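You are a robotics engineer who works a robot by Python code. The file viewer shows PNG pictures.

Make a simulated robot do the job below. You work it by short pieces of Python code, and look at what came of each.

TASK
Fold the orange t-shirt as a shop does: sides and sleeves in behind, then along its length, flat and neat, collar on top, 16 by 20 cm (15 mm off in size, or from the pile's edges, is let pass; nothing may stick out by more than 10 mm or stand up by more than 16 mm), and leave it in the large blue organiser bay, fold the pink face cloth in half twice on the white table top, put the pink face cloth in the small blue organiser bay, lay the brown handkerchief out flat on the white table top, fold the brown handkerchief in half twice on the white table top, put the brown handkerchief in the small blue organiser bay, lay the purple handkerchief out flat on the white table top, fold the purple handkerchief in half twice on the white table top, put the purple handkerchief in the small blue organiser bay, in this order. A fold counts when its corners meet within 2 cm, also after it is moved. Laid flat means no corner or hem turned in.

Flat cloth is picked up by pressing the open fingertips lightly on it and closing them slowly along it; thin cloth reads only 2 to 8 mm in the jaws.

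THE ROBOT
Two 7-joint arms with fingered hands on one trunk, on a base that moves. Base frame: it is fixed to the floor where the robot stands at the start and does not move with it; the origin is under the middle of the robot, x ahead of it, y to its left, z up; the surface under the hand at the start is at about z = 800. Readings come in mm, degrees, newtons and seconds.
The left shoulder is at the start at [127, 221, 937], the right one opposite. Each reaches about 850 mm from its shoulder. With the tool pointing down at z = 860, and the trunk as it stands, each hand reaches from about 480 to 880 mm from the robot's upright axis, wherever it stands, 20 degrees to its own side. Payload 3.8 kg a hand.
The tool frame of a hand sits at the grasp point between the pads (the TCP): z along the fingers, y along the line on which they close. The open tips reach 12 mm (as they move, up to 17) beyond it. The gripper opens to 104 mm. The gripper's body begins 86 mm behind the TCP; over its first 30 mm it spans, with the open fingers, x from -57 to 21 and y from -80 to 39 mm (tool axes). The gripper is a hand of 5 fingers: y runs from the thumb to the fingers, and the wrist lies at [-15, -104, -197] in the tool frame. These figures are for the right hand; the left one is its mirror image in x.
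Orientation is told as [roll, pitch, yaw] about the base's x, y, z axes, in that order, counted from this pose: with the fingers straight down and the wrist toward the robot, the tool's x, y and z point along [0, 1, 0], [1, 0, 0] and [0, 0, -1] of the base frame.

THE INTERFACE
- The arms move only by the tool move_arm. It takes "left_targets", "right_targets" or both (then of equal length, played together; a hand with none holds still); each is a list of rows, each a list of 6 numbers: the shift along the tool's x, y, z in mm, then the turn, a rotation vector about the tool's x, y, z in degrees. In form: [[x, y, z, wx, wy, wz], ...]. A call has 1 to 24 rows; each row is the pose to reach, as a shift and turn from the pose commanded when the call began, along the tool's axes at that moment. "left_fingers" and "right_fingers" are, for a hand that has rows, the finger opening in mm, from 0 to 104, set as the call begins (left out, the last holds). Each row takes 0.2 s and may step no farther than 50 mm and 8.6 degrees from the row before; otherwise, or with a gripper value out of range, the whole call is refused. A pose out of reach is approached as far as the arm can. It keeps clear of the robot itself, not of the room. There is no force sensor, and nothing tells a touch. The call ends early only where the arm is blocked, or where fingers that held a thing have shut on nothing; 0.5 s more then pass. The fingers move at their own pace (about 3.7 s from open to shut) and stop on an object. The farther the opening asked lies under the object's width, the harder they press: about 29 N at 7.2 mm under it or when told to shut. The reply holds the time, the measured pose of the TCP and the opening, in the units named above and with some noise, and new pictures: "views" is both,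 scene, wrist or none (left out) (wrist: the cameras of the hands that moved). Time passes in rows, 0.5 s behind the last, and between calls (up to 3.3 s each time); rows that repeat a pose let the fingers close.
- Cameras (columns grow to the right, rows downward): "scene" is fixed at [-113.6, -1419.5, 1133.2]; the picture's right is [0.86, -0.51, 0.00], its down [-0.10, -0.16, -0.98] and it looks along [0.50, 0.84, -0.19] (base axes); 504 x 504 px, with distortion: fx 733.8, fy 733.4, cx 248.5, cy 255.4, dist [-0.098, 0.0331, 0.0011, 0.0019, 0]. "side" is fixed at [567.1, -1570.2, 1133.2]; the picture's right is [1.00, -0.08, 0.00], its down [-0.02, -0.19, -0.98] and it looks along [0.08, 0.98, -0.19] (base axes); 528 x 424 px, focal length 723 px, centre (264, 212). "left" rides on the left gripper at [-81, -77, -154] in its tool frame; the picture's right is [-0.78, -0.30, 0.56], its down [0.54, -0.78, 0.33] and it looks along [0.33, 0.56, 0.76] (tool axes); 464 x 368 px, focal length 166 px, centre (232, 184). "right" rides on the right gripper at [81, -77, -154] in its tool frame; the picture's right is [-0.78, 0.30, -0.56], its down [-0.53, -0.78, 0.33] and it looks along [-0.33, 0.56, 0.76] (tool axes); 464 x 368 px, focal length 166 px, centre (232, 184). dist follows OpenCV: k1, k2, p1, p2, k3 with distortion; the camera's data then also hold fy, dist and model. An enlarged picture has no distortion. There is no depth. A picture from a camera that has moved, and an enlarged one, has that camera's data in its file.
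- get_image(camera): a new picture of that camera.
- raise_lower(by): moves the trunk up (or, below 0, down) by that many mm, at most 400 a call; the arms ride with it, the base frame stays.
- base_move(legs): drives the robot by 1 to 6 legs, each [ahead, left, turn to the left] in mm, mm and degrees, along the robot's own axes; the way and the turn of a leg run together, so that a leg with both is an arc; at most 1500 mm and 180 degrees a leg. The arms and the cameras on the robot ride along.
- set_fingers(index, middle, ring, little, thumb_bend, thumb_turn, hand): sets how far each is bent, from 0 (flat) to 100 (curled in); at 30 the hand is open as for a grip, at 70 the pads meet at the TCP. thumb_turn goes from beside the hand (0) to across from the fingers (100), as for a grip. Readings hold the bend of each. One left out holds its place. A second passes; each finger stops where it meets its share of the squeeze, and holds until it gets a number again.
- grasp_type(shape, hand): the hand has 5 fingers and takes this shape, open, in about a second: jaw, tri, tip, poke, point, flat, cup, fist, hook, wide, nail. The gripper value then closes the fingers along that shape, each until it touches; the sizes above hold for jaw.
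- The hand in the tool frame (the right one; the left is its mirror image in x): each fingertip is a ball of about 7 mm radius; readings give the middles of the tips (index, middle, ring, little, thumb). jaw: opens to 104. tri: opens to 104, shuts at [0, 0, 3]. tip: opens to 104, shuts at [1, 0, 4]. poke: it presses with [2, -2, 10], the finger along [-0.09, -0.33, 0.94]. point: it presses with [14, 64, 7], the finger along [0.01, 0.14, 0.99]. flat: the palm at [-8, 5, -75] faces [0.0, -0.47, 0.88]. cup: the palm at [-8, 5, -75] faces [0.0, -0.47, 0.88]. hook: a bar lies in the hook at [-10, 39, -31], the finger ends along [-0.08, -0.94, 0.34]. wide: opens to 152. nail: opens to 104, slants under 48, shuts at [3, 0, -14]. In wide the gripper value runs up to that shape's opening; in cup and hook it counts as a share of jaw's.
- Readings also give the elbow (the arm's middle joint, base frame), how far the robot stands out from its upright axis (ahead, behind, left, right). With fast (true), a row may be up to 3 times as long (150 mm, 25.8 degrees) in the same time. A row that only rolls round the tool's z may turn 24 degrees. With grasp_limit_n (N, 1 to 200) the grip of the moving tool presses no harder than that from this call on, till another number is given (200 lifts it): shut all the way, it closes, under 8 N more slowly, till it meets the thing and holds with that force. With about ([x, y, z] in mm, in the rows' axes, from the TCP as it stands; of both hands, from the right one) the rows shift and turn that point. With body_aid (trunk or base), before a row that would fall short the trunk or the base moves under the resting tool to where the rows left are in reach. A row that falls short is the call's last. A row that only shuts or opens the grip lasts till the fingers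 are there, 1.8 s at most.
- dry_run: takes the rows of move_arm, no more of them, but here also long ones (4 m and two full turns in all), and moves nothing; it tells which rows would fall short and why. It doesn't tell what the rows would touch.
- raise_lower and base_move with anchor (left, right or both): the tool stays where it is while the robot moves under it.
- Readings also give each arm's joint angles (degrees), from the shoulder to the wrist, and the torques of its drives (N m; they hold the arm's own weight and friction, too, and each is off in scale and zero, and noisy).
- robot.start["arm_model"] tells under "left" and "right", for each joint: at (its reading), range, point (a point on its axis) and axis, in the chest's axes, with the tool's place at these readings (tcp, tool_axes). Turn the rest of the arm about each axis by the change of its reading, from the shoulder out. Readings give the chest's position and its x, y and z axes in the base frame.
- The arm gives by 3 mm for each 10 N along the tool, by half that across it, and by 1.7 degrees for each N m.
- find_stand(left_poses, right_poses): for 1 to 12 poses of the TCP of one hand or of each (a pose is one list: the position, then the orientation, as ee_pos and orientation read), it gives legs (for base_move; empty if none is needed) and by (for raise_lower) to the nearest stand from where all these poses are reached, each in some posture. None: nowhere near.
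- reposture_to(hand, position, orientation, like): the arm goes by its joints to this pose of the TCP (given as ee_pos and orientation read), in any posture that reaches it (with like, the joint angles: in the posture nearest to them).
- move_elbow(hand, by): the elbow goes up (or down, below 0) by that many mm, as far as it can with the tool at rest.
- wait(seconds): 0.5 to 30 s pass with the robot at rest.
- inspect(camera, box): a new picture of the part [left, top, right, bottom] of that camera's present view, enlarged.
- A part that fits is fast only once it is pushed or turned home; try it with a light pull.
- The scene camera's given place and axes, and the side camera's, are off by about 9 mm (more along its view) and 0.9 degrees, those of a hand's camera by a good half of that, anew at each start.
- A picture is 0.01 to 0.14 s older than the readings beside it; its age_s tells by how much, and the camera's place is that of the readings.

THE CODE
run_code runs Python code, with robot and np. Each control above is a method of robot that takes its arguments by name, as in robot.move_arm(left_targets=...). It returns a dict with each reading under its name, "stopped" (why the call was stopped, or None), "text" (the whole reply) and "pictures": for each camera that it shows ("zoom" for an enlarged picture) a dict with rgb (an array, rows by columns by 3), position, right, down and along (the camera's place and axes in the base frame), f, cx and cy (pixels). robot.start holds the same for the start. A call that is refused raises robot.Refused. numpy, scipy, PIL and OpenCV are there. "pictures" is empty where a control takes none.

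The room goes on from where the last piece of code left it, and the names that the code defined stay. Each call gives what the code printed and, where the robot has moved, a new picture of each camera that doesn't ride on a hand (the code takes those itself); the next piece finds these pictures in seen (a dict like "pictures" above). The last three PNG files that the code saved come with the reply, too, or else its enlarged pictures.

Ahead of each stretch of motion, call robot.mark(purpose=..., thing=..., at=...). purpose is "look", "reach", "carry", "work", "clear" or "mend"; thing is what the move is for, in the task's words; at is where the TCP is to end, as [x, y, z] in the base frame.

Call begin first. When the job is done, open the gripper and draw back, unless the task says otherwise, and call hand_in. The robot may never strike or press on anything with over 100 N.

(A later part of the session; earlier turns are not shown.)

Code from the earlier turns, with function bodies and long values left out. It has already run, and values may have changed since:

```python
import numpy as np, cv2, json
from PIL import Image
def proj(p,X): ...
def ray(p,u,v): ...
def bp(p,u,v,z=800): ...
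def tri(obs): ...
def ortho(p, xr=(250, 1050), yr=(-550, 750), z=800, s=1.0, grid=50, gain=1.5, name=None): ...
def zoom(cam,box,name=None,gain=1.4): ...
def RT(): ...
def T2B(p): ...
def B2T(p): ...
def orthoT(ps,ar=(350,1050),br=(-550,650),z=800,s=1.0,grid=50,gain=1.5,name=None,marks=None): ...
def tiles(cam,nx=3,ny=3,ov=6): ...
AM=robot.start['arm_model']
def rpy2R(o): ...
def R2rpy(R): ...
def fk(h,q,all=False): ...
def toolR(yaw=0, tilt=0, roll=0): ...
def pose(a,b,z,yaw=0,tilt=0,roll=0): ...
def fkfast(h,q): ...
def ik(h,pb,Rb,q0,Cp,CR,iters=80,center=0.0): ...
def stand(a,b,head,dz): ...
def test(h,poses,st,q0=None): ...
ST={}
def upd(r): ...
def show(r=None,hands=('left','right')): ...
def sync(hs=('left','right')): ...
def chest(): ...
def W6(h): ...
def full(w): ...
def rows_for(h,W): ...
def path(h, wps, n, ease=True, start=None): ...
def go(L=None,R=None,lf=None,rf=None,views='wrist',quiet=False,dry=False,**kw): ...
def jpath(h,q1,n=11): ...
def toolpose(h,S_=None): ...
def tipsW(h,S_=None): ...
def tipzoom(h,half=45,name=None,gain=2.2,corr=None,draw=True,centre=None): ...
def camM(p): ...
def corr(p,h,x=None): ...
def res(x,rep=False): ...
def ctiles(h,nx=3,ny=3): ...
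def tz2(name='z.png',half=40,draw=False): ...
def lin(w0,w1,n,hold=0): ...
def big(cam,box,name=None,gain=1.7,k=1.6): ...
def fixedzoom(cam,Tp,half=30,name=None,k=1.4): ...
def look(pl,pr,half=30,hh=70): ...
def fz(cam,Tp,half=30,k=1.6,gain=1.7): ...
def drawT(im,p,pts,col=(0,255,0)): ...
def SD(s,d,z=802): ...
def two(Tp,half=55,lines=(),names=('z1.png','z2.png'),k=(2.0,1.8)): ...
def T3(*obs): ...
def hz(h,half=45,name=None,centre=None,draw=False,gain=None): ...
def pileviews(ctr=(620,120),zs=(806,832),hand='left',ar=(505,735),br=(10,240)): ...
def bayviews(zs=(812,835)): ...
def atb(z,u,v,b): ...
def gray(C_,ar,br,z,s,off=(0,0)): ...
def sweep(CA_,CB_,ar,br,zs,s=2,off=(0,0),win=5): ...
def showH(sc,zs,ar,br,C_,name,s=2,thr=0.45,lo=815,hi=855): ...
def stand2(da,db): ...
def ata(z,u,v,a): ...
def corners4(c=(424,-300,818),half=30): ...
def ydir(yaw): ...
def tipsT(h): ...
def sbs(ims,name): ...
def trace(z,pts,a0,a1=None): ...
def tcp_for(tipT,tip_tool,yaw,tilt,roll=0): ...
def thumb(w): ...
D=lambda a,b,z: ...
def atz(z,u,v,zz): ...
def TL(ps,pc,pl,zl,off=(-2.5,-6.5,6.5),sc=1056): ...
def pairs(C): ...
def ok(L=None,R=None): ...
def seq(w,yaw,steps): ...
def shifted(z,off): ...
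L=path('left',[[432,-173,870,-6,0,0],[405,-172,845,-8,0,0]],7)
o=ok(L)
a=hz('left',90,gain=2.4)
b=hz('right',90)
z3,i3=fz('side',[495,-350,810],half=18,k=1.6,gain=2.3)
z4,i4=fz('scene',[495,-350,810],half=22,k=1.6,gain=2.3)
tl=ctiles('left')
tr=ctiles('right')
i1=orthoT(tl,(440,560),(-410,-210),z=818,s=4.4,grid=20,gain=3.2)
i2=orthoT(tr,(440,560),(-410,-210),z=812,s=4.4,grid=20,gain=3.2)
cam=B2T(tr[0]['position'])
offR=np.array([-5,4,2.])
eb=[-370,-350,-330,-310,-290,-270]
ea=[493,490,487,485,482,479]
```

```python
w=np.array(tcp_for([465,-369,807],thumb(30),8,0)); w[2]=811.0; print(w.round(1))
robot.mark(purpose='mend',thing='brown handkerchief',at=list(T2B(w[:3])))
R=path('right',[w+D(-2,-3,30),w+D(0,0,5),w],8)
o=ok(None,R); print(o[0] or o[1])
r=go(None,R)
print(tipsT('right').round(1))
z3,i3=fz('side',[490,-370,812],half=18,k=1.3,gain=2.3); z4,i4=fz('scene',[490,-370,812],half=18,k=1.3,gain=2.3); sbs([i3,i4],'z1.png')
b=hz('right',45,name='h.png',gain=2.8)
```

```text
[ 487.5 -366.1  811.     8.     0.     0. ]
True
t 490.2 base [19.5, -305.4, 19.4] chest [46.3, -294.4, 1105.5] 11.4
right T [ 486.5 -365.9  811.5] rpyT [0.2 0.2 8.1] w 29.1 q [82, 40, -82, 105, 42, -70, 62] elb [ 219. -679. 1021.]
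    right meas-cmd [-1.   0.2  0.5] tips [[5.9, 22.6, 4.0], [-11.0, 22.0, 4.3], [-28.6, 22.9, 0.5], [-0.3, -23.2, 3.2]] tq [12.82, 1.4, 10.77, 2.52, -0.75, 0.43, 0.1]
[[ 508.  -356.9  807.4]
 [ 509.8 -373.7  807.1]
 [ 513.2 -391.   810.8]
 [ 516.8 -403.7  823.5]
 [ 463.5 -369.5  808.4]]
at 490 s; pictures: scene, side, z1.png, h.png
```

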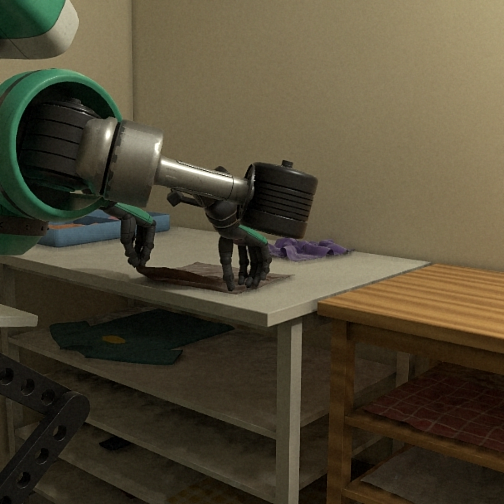

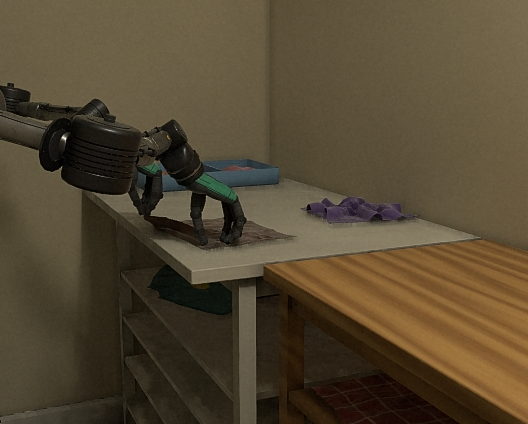

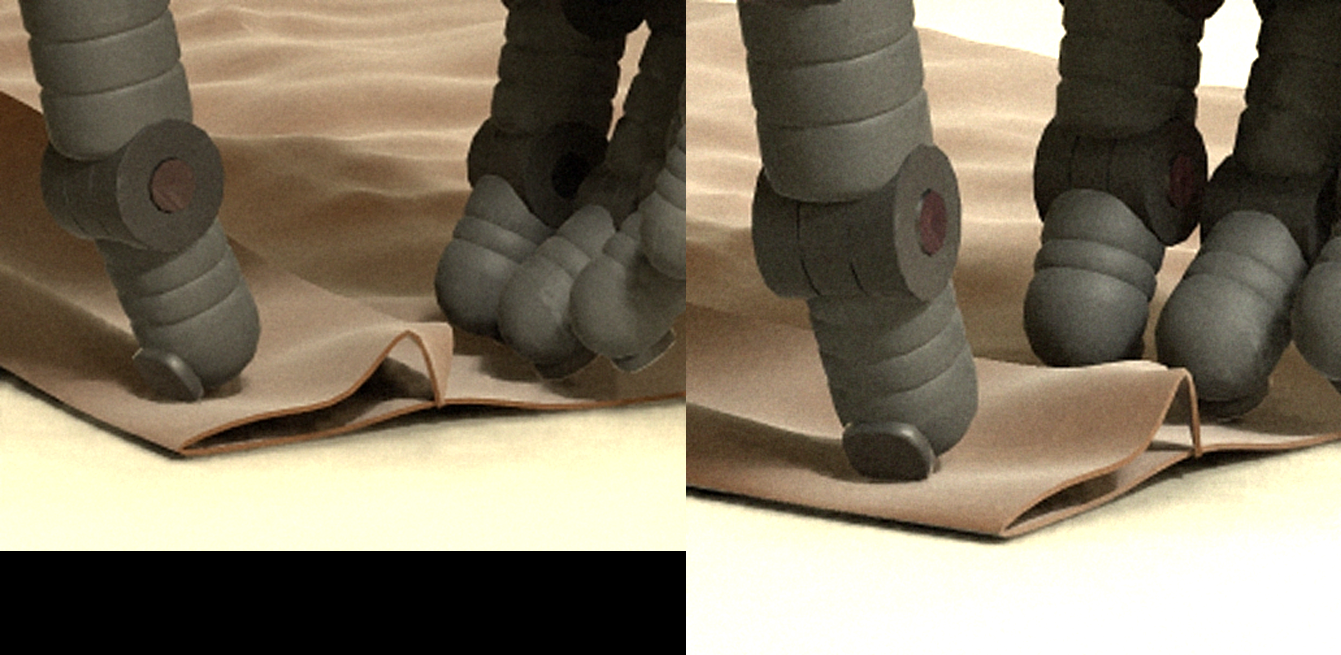

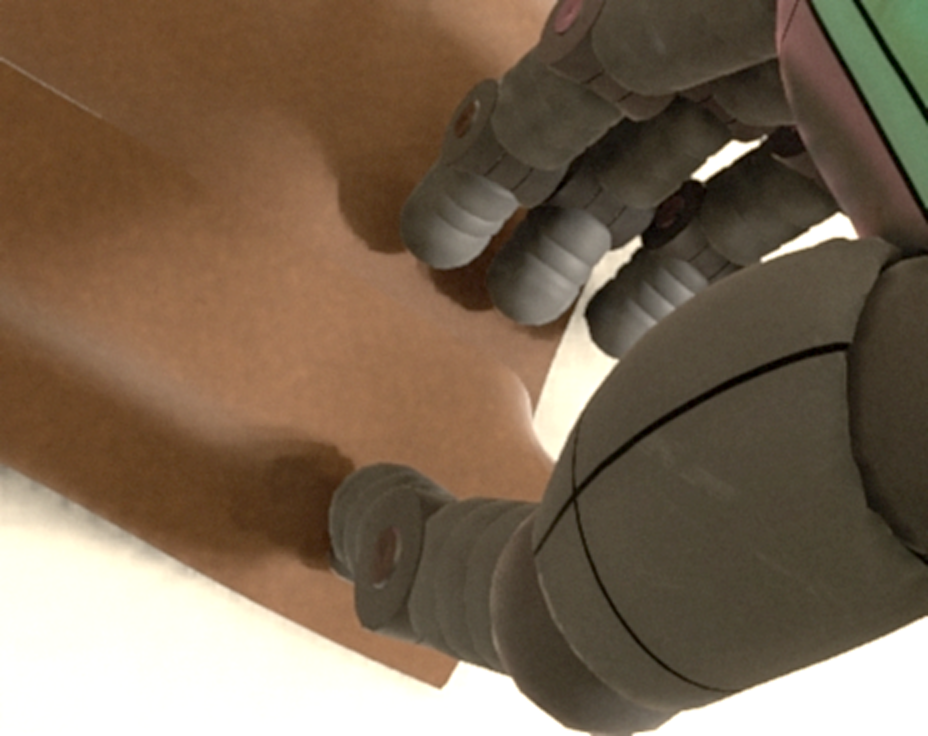

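```python
w=W6('right'); w1=w-13*ydir(8); w1[2]=810.5
r=go(None,lin(w+D(0,0,-0.4),w1,5,0),rf=10)
print(tipsT('right').round(1))
z3,i3=fz('side',[480,-370,812],half=18,k=1.3,gain=2.3); z4,i4=fz('scene',[480,-370,812],half=18,k=1.3,gain=2.3); sbs([i3,i4],'z1.png')
b=hz('right',45,name='h.png',gain=2.8)
```

```text
t 491.7 base [19.5, -305.4, 19.4] chest [46.3, -294.4, 1105.4] 11.4
right T [ 474.1 -367.6  811.2] rpyT [0.2 0.2 8.1] w 9.0 q [82, 42, -83, 108, 42, -70, 64] elb [ 214. -686. 1024.]
    right meas-cmd [-0.6  0.4  0.7] tips [[5.0, 8.2, 3.1], [-11.4, 6.8, 1.3], [-27.9, 5.4, -0.3], [1.4, -4.7, 0.6]] tq [12.05, 1.78, 10.22, 2.1, -0.75, 0.39, 0.16]
[[ 481.5 -361.4  808.1]
 [ 482.4 -377.9  809.8]
 [ 483.3 -394.4  811.4]
 [ 488.7 -408.2  823.4]
 [ 469.2 -366.8  810.6]]
at 492 s; pictures: scene, side, z1.png, h.png
```

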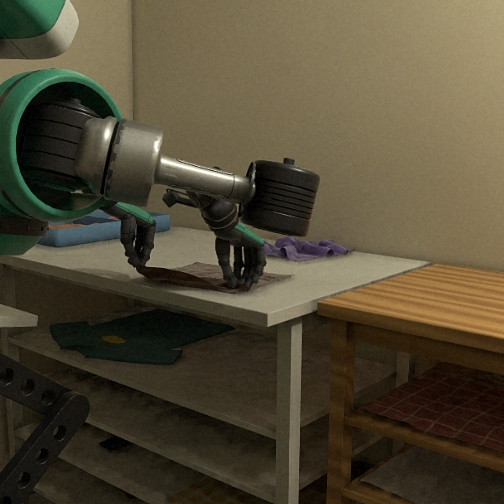

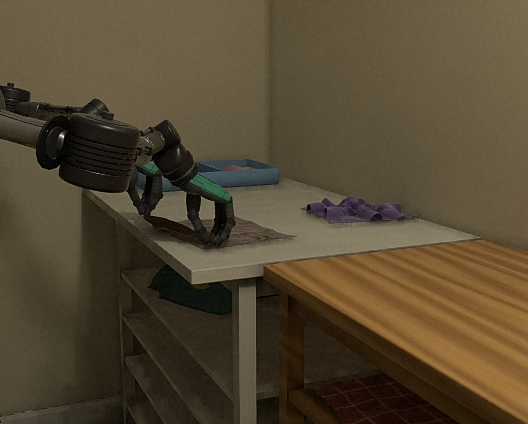

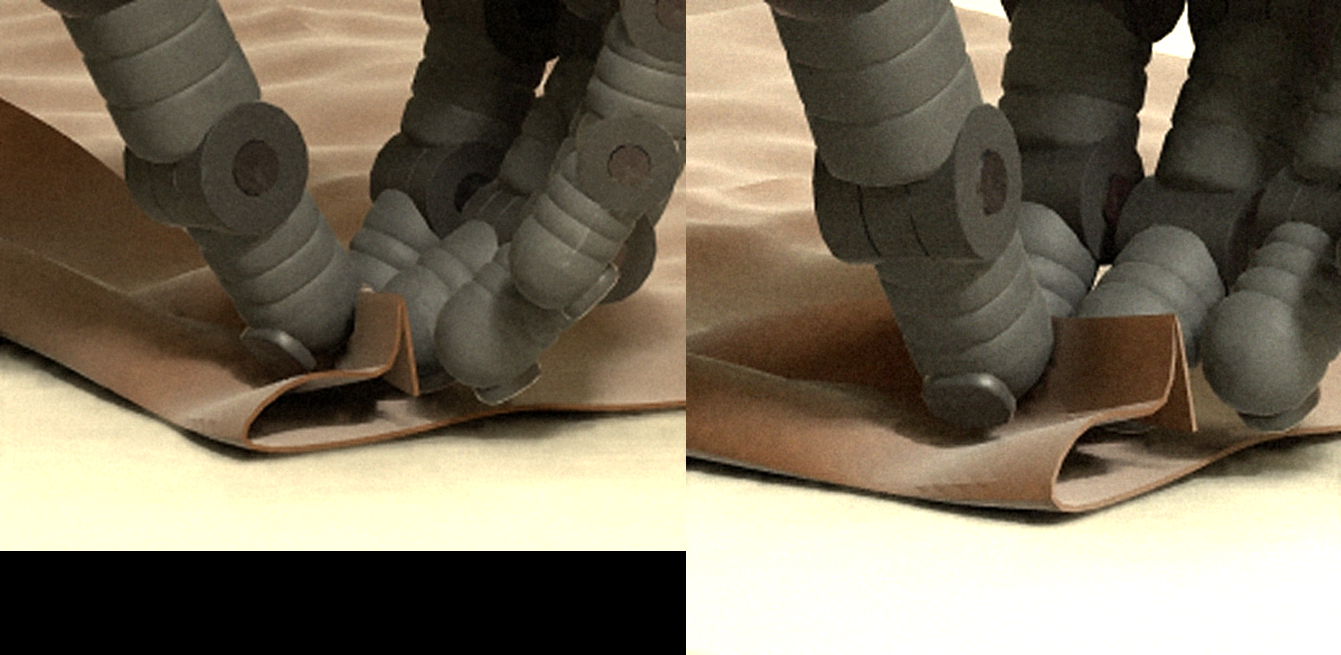

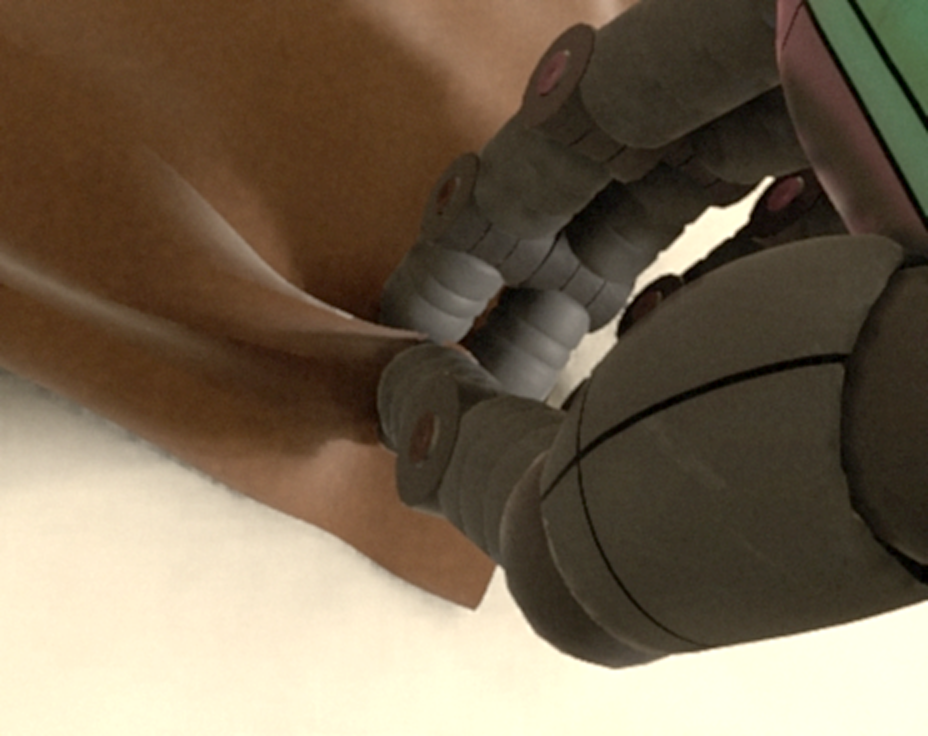

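```python
wl=W6('left'); wr=W6('right')
robot.mark(purpose='work',thing='brown handkerchief',at=list(T2B([445,-170,915])))
L=[wl,wl]+list(path('left',[[415,-171,870,-9,2,0],[445,-170,915,-10,6,0]],8))
R=[wr,wr]+list(path('right',[[470,-370,830,9,0,0],[462,-375,870,11,2,0],[468,-379,912,12,6,0]],8))
o=ok(L,R); print(o[0] or o[1])
r=go(L,R,rf=0)
zs,zc=two([490,-290,860],half=62)
a=hz('left',50,gain=2.4); b=hz('right',50); sbs([a[1],b[1]],'h.png')
```

```text
True
t 494.2 base [19.5, -305.4, 19.4] chest [46.0, -294.5, 1106.4] 11.4
left T [ 444.  -170.2  915.1] rpyT [ 0.1 -5.8 -9.9] w 0.0 q [93, 56, -81, 124, 51, -72, 62] elb [ 169.  156. 1077.]
right T [ 467.1 -379.4  912.3] rpyT [-0.3 -5.9 12. ] w 4.2 q [90, 48, -77, 118, 48, -74, 60] elb [ 202. -712. 1061.]
    left meas-cmd [-1.  -0.2  0.1] tips [[-5.9, 6.1, 3.7], [10.8, 2.3, 1.7], [27.6, -0.7, -0.8], [0.8, -4.9, 1.3]] tq [8.02, -0.04, 9.86, -0.06, -0.87, 0.36, -0.03]
    right meas-cmd [-0.9 -0.4  0.3] tips [[6.2, 7.7, 3.4], [-10.3, 5.2, 3.2], [-27.9, 2.1, 0.8], [0.3, -4.4, 0.9]] tq [11.26, 1.32, 9.95, 0.87, -0.63, 0.45, 0.06]
at 494 s; pictures: scene, side, z1.png, z2.png, h.png
```

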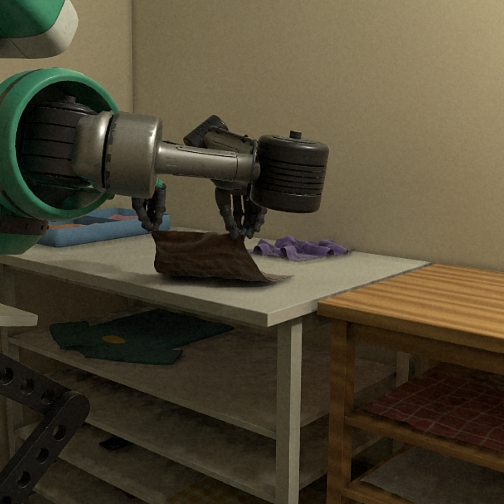

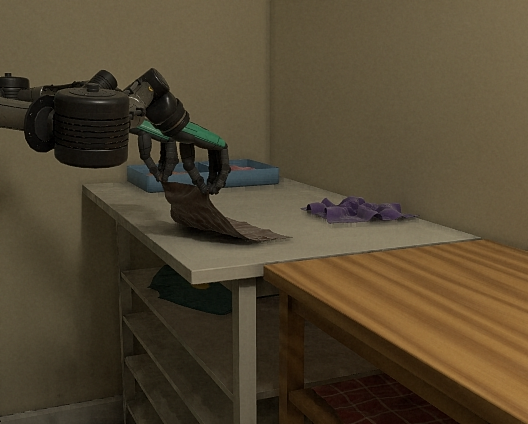

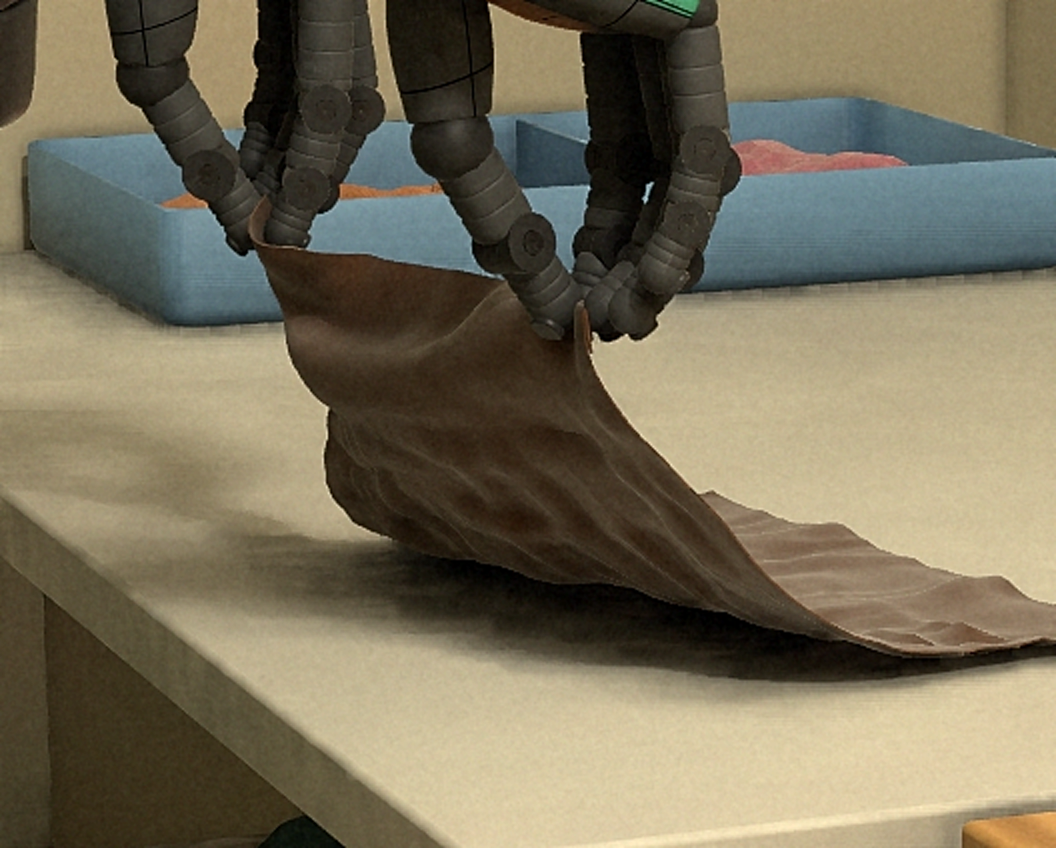

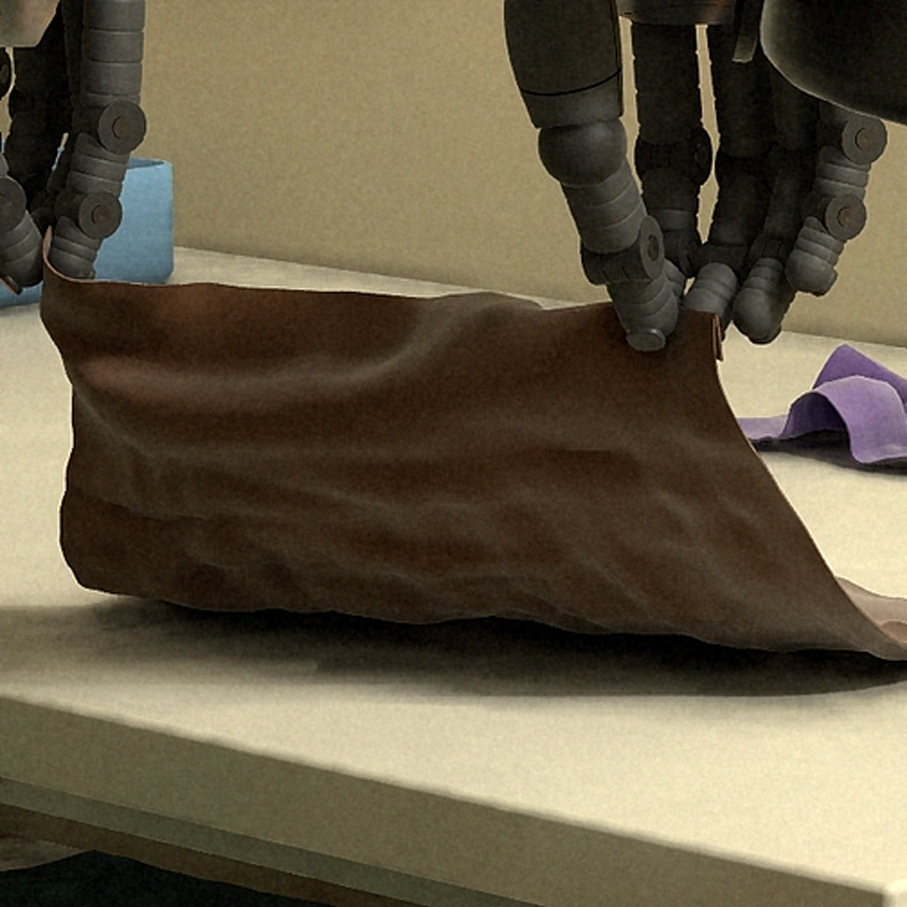

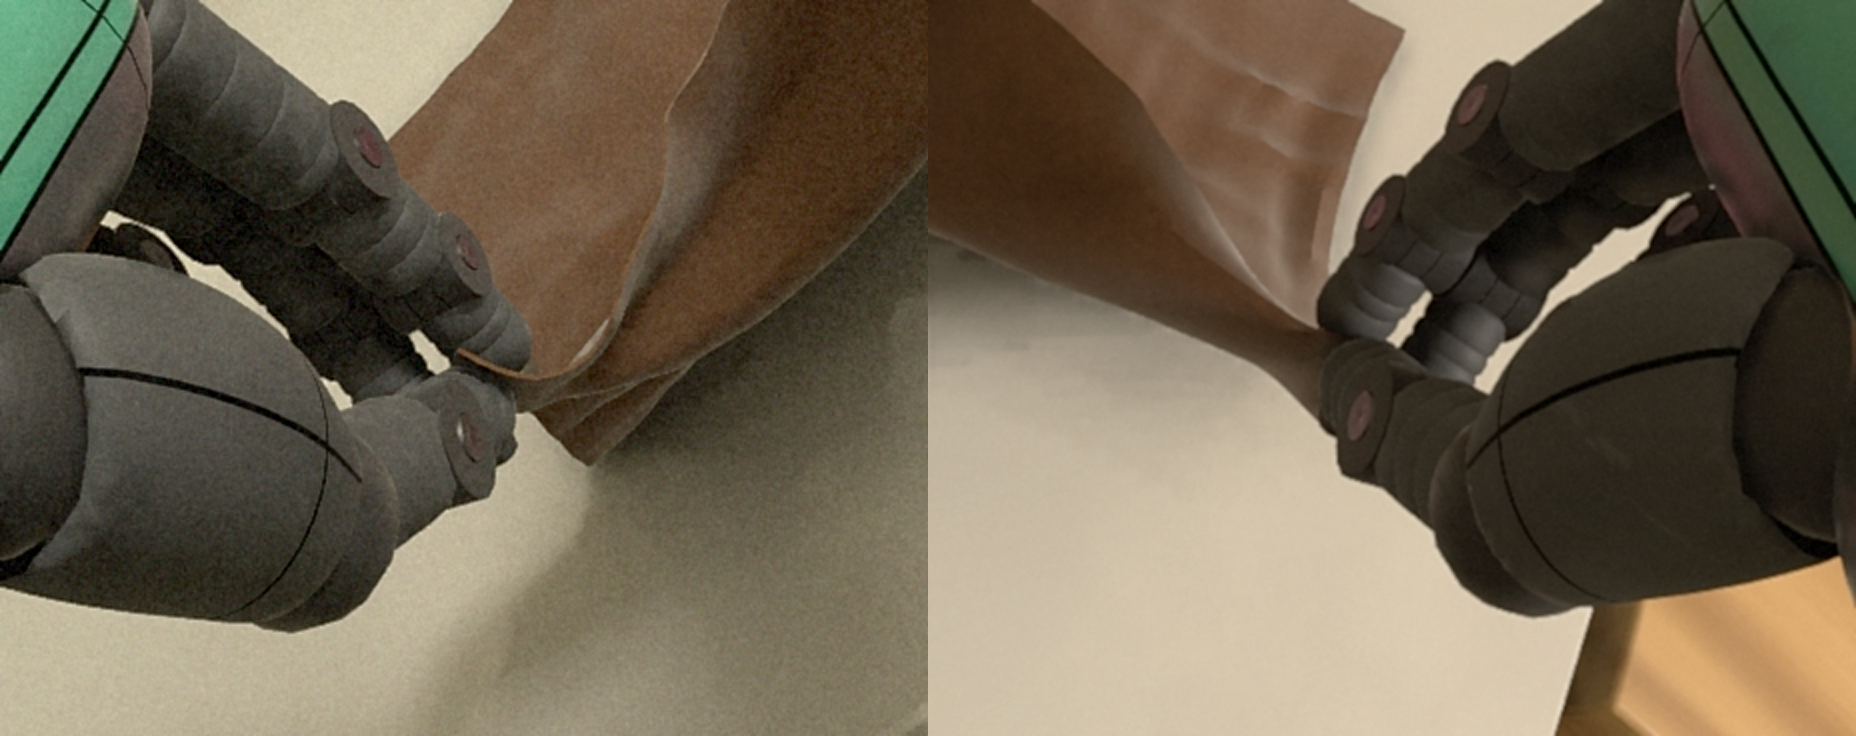

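```python
print(AM['left']['range']); print(AM['right']['range'])
for da in (0,85):
    st=stand2(da,0); print('da',da)
    for af in (545,600):
        test('left',[pose(af,b_,z_,-90,0) for b_,z_ in ((-275,815),(-275,950),(-330,950),(-200,815))],st,ST['left_joint angles'])
        test('right',[pose(af-105,b_,z_,90,0) for b_,z_ in ((-275,810),(-275,945),(-330,945),(-200,810))],st,ST['right_joint angles'])
```

```text
[[-66.0, 170.0], [-23.0, 147.0], [-147.0, 147.0], [2.0, 144.0], [-164.0, 164.0], [-115.0, 115.0], [-172.0, 172.0]]
[[-66.0, 170.0], [-23.0, 147.0], [-147.0, 147.0], [2.0, 144.0], [-164.0, 164.0], [-115.0, 115.0], [-172.0, 172.0]]
da 0
l [ 545. -275.  815.] err 0 0 [ 89.  15. -80.  49. 110. -68. -65.] elbow [ 268.  -21. 1039.]
l [ 545. -275.  950.] err 0 0 [100.  16. -77.  51. 112. -78. -57.] elbow [ 273.  -16. 1101.]
l [ 545. -330.  950.] err 0 0 [101.   8. -78.  44. 112. -77. -56.] elbow [ 278.  -60. 1105.]
l [ 545. -200.  815.] err 0 0 [ 88.  25. -79.  53. 112. -71. -70.] elbow [ 255.   26. 1039.]
r [ 440. -275.  810.] err 0 0 [ 85.  30. -83.  86. 100. -58. -42.] elbow [ 246. -634. 1028.]
r [ 440. -275.  945.] err 0 0 [ 97.  30. -77.  88. 106. -69. -35.] elbow [ 255. -635. 1085.]
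r [ 440. -330.  945.] err 0 0 [ 96.  38. -76.  91. 109. -72. -39.] elbow [ 235. -672. 1082.]
r [ 440. -200.  810.] err 0 0 [ 87.  18. -85.  78.  97. -56. -37.] elbow [ 267. -574. 1029.]
l [ 600. -275.  815.] err 20 1 [ 93.  -7. -76.   4. 112. -77. -86.] elbow [ 269. -136. 1062.]
l [ 600. -275.  950.] err 15 2 [103.   4. -78.  26. 115. -81. -69.] elbow [ 278.  -78. 1113.]
l [ 600. -330.  950.] err 23 3 [103.  -1. -81.  26. 116. -77. -66.] elbow [ 277. -102. 1113.]
l [ 600. -200.  815.] err 14 1 [ 92.   9. -81.  21. 117. -77. -84.] elbow [ 275.  -56. 1054.]
r [ 495. -275.  810.] err 0 0 [ 86.  22. -80.  68. 103. -63. -52.] elbow [ 261. -594. 1027.]
r [ 495. -275.  945.] err 0 0 [ 97.  22. -76.  71. 107. -73. -44.] elbow [ 269. -597. 1086.]
r [ 495. -330.  945.] err 0 0 [ 96.  30. -75.  74. 109. -75. -47.] elbow [ 255. -635. 1083.]
r [ 495. -200.  810.] err 0 0 [ 87.  10. -82.  59. 102. -61. -49.] elbow [ 273. -532. 1030.]
da 85
l [ 545. -275.  815.] err 0 0 [ 87.  32. -85.  82. 106. -60. -49.] elbow [ 325.   59. 1038.]
l [ 545. -275.  950.] err 0 0 [ 99.  32. -79.  84. 111. -71. -42.] elbow [ 332.   61. 1095.]
l [ 545. -330.  950.] err 0 0 [100.  24. -80.  79. 109. -69. -38.] elbow [ 348.   22. 1099.]
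l [ 545. -200.  815.] err 0 0 [ 86.  42. -83.  85. 109. -63. -56.] elbow [ 298.  102. 1040.]
r [ 440. -275.  810.] err 0 0 [ 85.  39. -87. 108.  92. -53. -27.] elbow [ 310. -674. 1032.]
r [ 440. -275.  945.] err 0 0 [ 97.  39. -78. 109. 103. -65. -21.] elbow [ 319. -674. 1086.]
r [ 440. -330.  945.] err 0 0 [ 95.  49. -76. 113. 106. -67. -28.] elbow [ 289. -713. 1083.]
r [ 440. -200.  810.] err 0 0 [ 87.  26. -89. 100.  88. -52. -20.] elbow [ 341. -613. 1030.]
l [ 600. -275.  815.] err 0 0 [ 88.  22. -82.  63. 109. -65. -59.] elbow [ 344.   14. 1037.]
l [ 600. -275.  950.] err 0 0 [100.  23. -78.  65. 112. -75. -51.] elbow [ 349.   17. 1097.]
l [ 600. -330.  950.] err 0 0 [101.  15. -79.  59. 111. -73. -48.] elbow [ 359.  -23. 1101.]
l [ 600. -200.  815.] err 0 0 [ 87.  32. -80.  66. 111. -68. -64.] elbow [ 325.   59. 1038.]
r [ 495. -275.  810.] err 0 0 [ 85.  34. -84.  94.  97. -56. -36.] elbow [ 324. -650. 1029.]
r [ 495. -275.  945.] err 0 0 [ 97.  34. -77.  96. 105. -68. -30.] elbow [ 332. -651. 1084.]
r [ 495. -330.  945.] err 0 0 [ 95.  42. -76. 100. 108. -70. -35.] elbow [ 309. -688. 1082.]
r [ 495. -200.  810.] err 0 0 [ 87.  21. -86.  86.  94. -54. -31.] elbow [ 348. -590. 1029.]
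at 494 s; pictures: none, as the robot has not moved
```

```python
robot.mark(purpose='work',thing='brown handkerchief',at=list(T2B([728,-166,1072])))
L=path('left',[[515,-168,992,-10,13,0],[605,-167,1052,-9,20,0],[680,-166,1072,-8,24,0],[728,-166,1072,-8,25,0]],14)
R=path('right',[[525,-381,990,12,13,0],[608,-383,1050,11,20,0],[680,-384,1070,10,24,0],[728,-384,1070,10,25,0]],14)
o=ok(L,R); print(o[0] or o[1])
if o[0]:
    r=go(L,R)
    zs,zc=two([730,-280,940],half=80)
```

```text
True
t 497.7 base [19.5, -305.4, 19.4] chest [45.7, -294.6, 1106.4] 11.4
left T [ 726.9 -166.1 1073. ] rpyT [  0.2 -25.   -8. ] w 0.0 q [105, 22, -74, 54, 55, -49, 30] elb [ 266.   10. 1123.]
right T [ 726.8 -383.5 1071. ] rpyT [ -0.2 -25.1  10.3] w 4.0 q [103, 18, -70, 53, 51, -50, 29] elb [ 274. -577. 1116.]
    left meas-cmd [-1.1 -0.1  1. ] tips [[-5.9, 6.1, 3.7], [10.8, 2.3, 1.7], [27.6, -0.7, -0.8], [0.8, -4.9, 1.3]] tq [12.81, 0.16, 7.59, 0.97, -0.69, 0.71, 0.05]
    right meas-cmd [-1.2  0.5  1. ] tips [[6.2, 7.7, 3.4], [-10.3, 5.2, 3.2], [-27.9, 2.1, 0.8], [0.3, -4.4, 0.9]] tq [16.42, 2.18, 7.68, 2.5, -0.5, 1.06, 0.08]
at 498 s; pictures: scene, side, z1.png, z2.png
```

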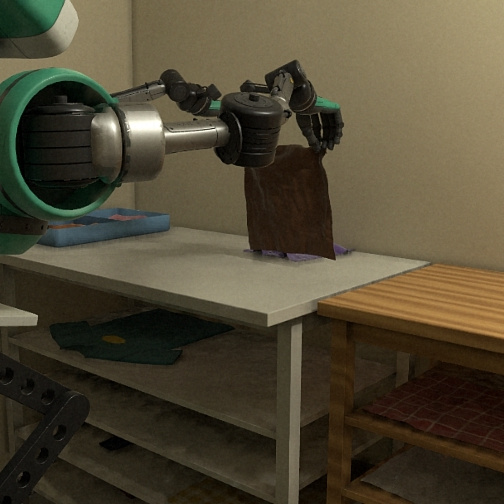

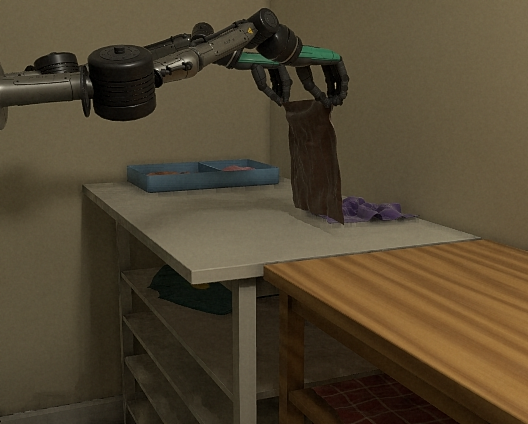

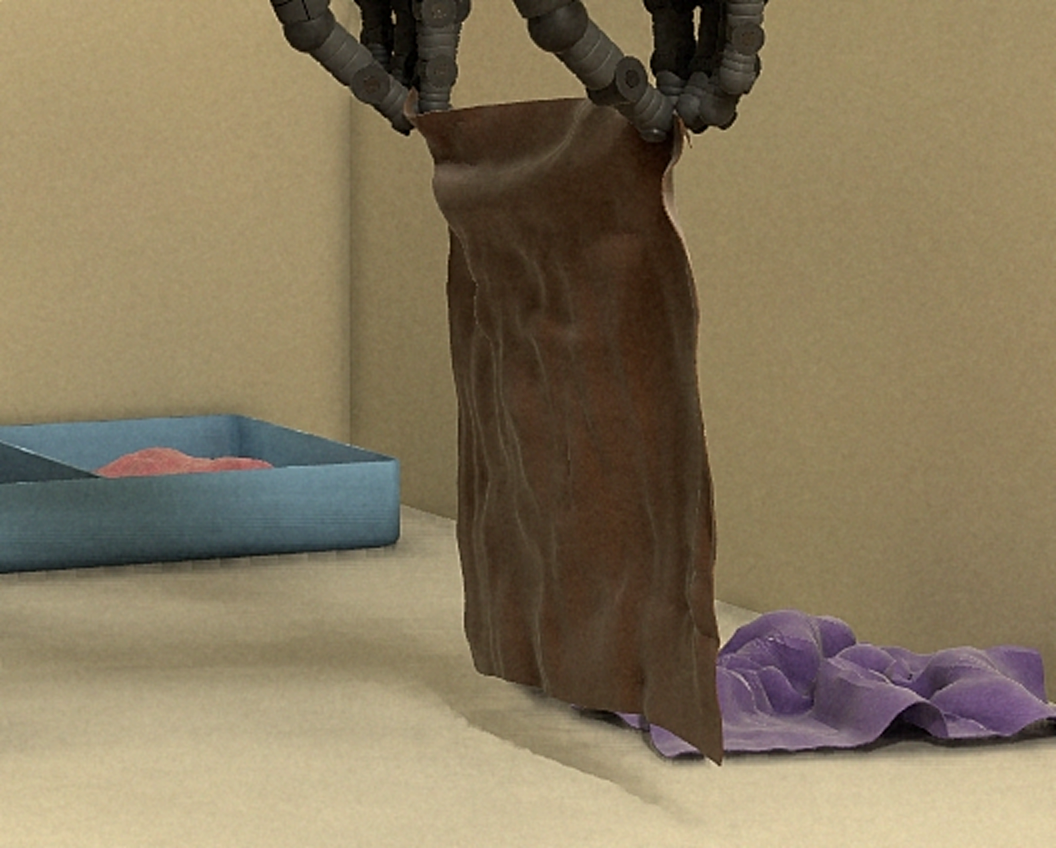

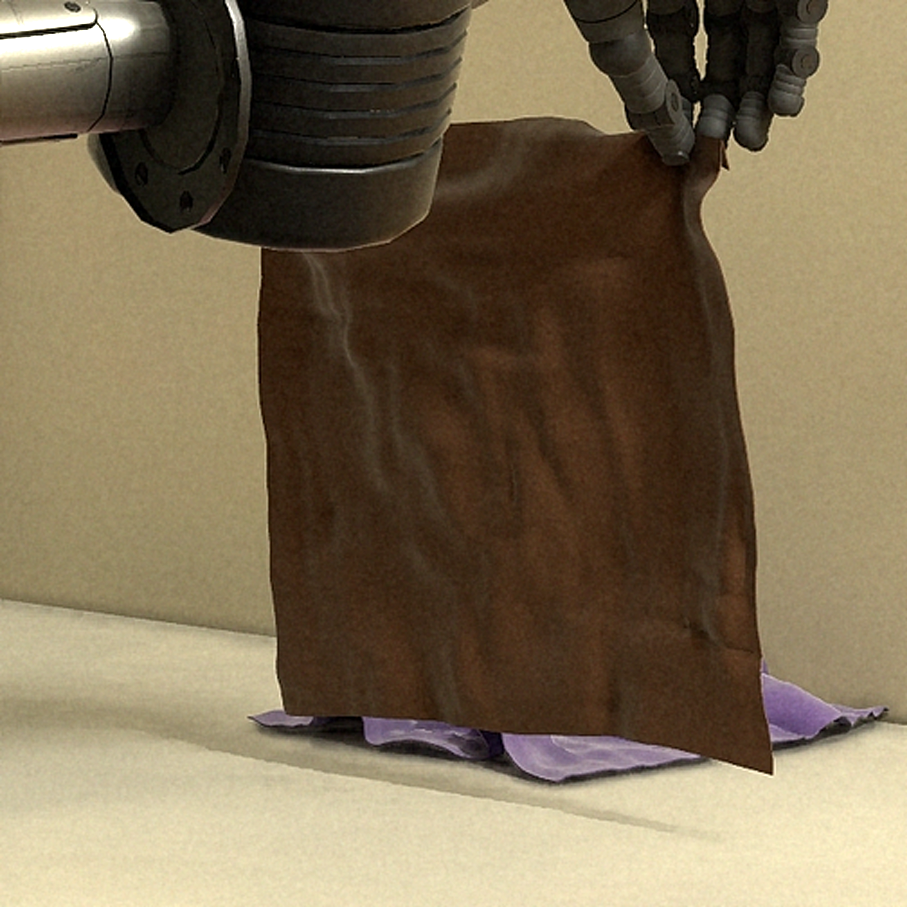

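```python
robot.mark(purpose='work',thing='brown handkerchief',at=list(T2B([468,-166,819])))
prof=[(724,1056,24),(697,1026,21),(642,985,16),(578,935,11),(524,887,7),(494,853,5),(478,831,4),(468,820,4)]
L=path('left',[[a_,-165.5,z_,-8,t_,0] for a_,z_,t_ in prof],21)
R=path('right',[[a_+2,-384.5,z_-2-(1056-z_)/236*3,10,t_,0] for a_,z_,t_ in prof],21)
o=ok(L,R); print(o[0] or o[1])
if o[0]:
    r=go(L,R)
    zs,zc=two([520,-300,820],half=55)
    a=hz('left',55,gain=2.4); b=hz('right',55); sbs([a[1],b[1]],'h.png')
```

```text
True
t 503.2 base [19.5, -305.4, 19.4] chest [45.7, -294.4, 1106.3] 11.4
left T [ 467.4 -165.2  820.8] rpyT [ 0.  -4.3 -7.9] w 0.0 q [84, 52, -85, 116, 39, -64, 64] elb [ 176.  142. 1039.]
right T [ 468.9 -384.   815.9] rpyT [ 0.2 -4.2 10.1] w 4.0 q [79, 47, -81, 114, 37, -67, 64] elb [ 194. -708. 1020.]
    left meas-cmd [-0.6  0.3  0.8] tips [[-5.9, 6.1, 3.7], [10.8, 2.3, 1.7], [27.6, -0.7, -0.8], [1.6, -3.7, 1.1]] tq [8.54, 0.88, 9.58, 0.87, -0.83, 0.22, -0.01]
    right meas-cmd [-1.1  0.5  0.9] tips [[6.2, 7.7, 3.4], [-10.3, 5.2, 3.2], [-27.9, 2.1, 0.8], [1.2, -3.5, 1.1]] tq [11.5, 2.61, 10.04, 2.51, -0.76, 0.39, 0.05]
at 503 s; pictures: scene, side, z1.png, z2.png, h.png
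```

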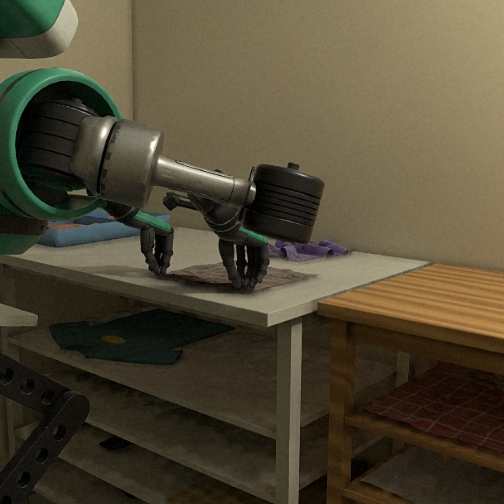

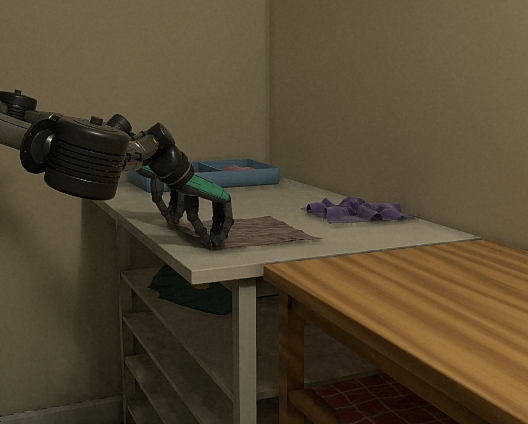

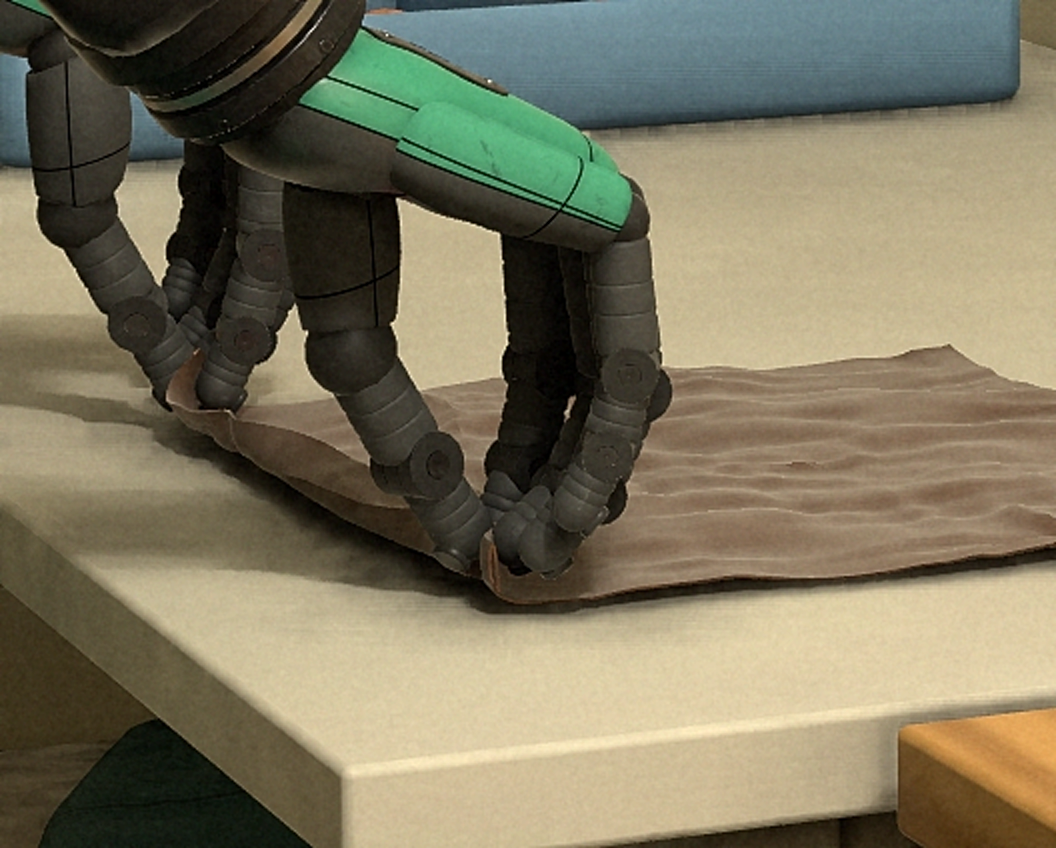

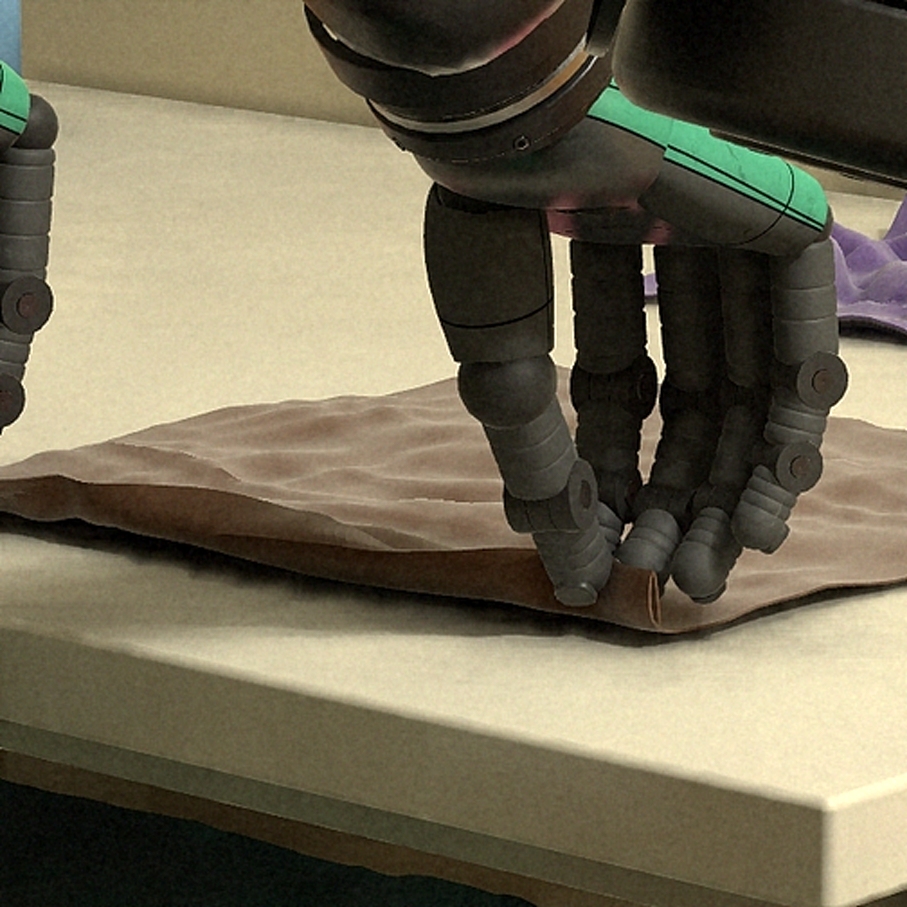

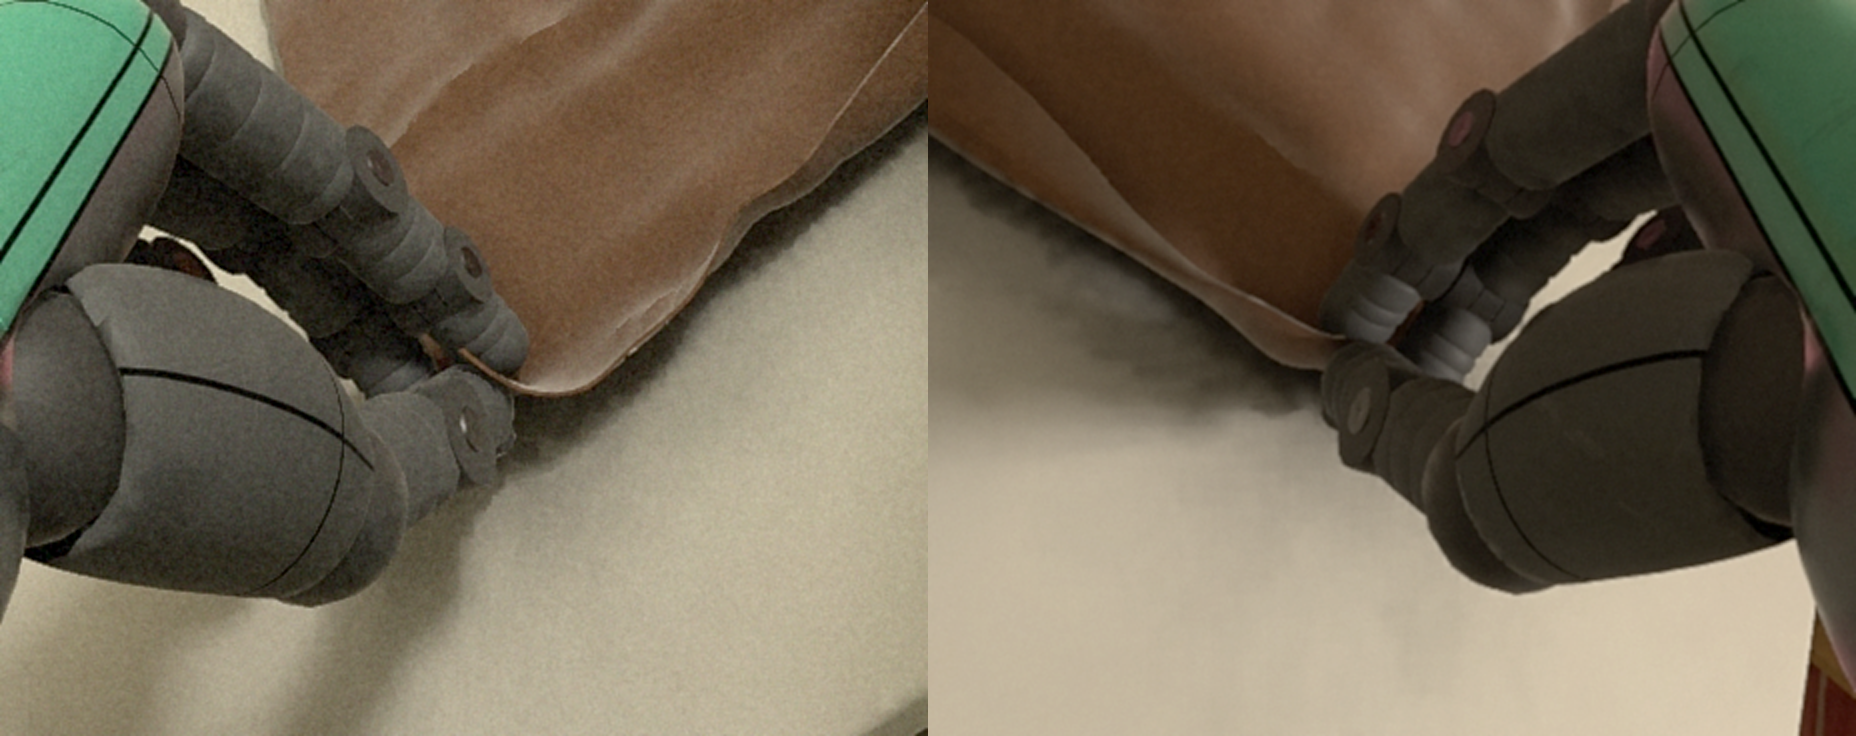

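```python
wl=W6('left'); wr=W6('right')
robot.mark(purpose='clear',thing='brown handkerchief',at=list(T2B([458,-165,821])))
L=lin(wl,[458,-164.5,821,-8,-2,0],6); R=lin(wr,[460,-385.5,816,10,-2,0],6)
r=go(L,R,lf=36,rf=36)
zs,zc=two([480,-330,815],half=42)
a=hz('left',60,gain=2.4); b=hz('right',60); sbs([a[1],b[1]],'h.png')
```

```text
t 505.1 base [19.5, -305.4, 19.4] chest [45.6, -294.4, 1106.2] 11.4
left T [ 457.3 -164.7  821.7] rpyT [ 0.   1.9 -7.9] w 34.7 q [87, 51, -86, 114, 48, -67, 61] elb [ 183.  139. 1049.]
right T [ 458.8 -384.9  816.5] rpyT [ 0.1  2.  10.1] w 35.0 q [82, 46, -82, 112, 46, -70, 60] elb [ 201. -703. 1028.]
    left meas-cmd [-0.7 -0.2  0.7] tips [[-5.8, 25.1, 4.2], [11.1, 24.1, 4.3], [27.3, 26.6, 0.2], [0.0, -26.1, 2.8]] tq [8.56, 0.72, 9.83, 0.87, -0.88, 0.24, 0.01]
    right meas-cmd [-1.2  0.6  0.5] tips [[6.2, 25.0, 4.0], [-10.9, 25.7, 3.7], [-27.6, 24.4, 0.9], [-0.5, -27.4, 2.7]] tq [11.76, 2.5, 10.79, 2.68, -0.58, 0.51, 0.03]
at 505 s; pictures: scene, side, z1.png, z2.png, h.png
```

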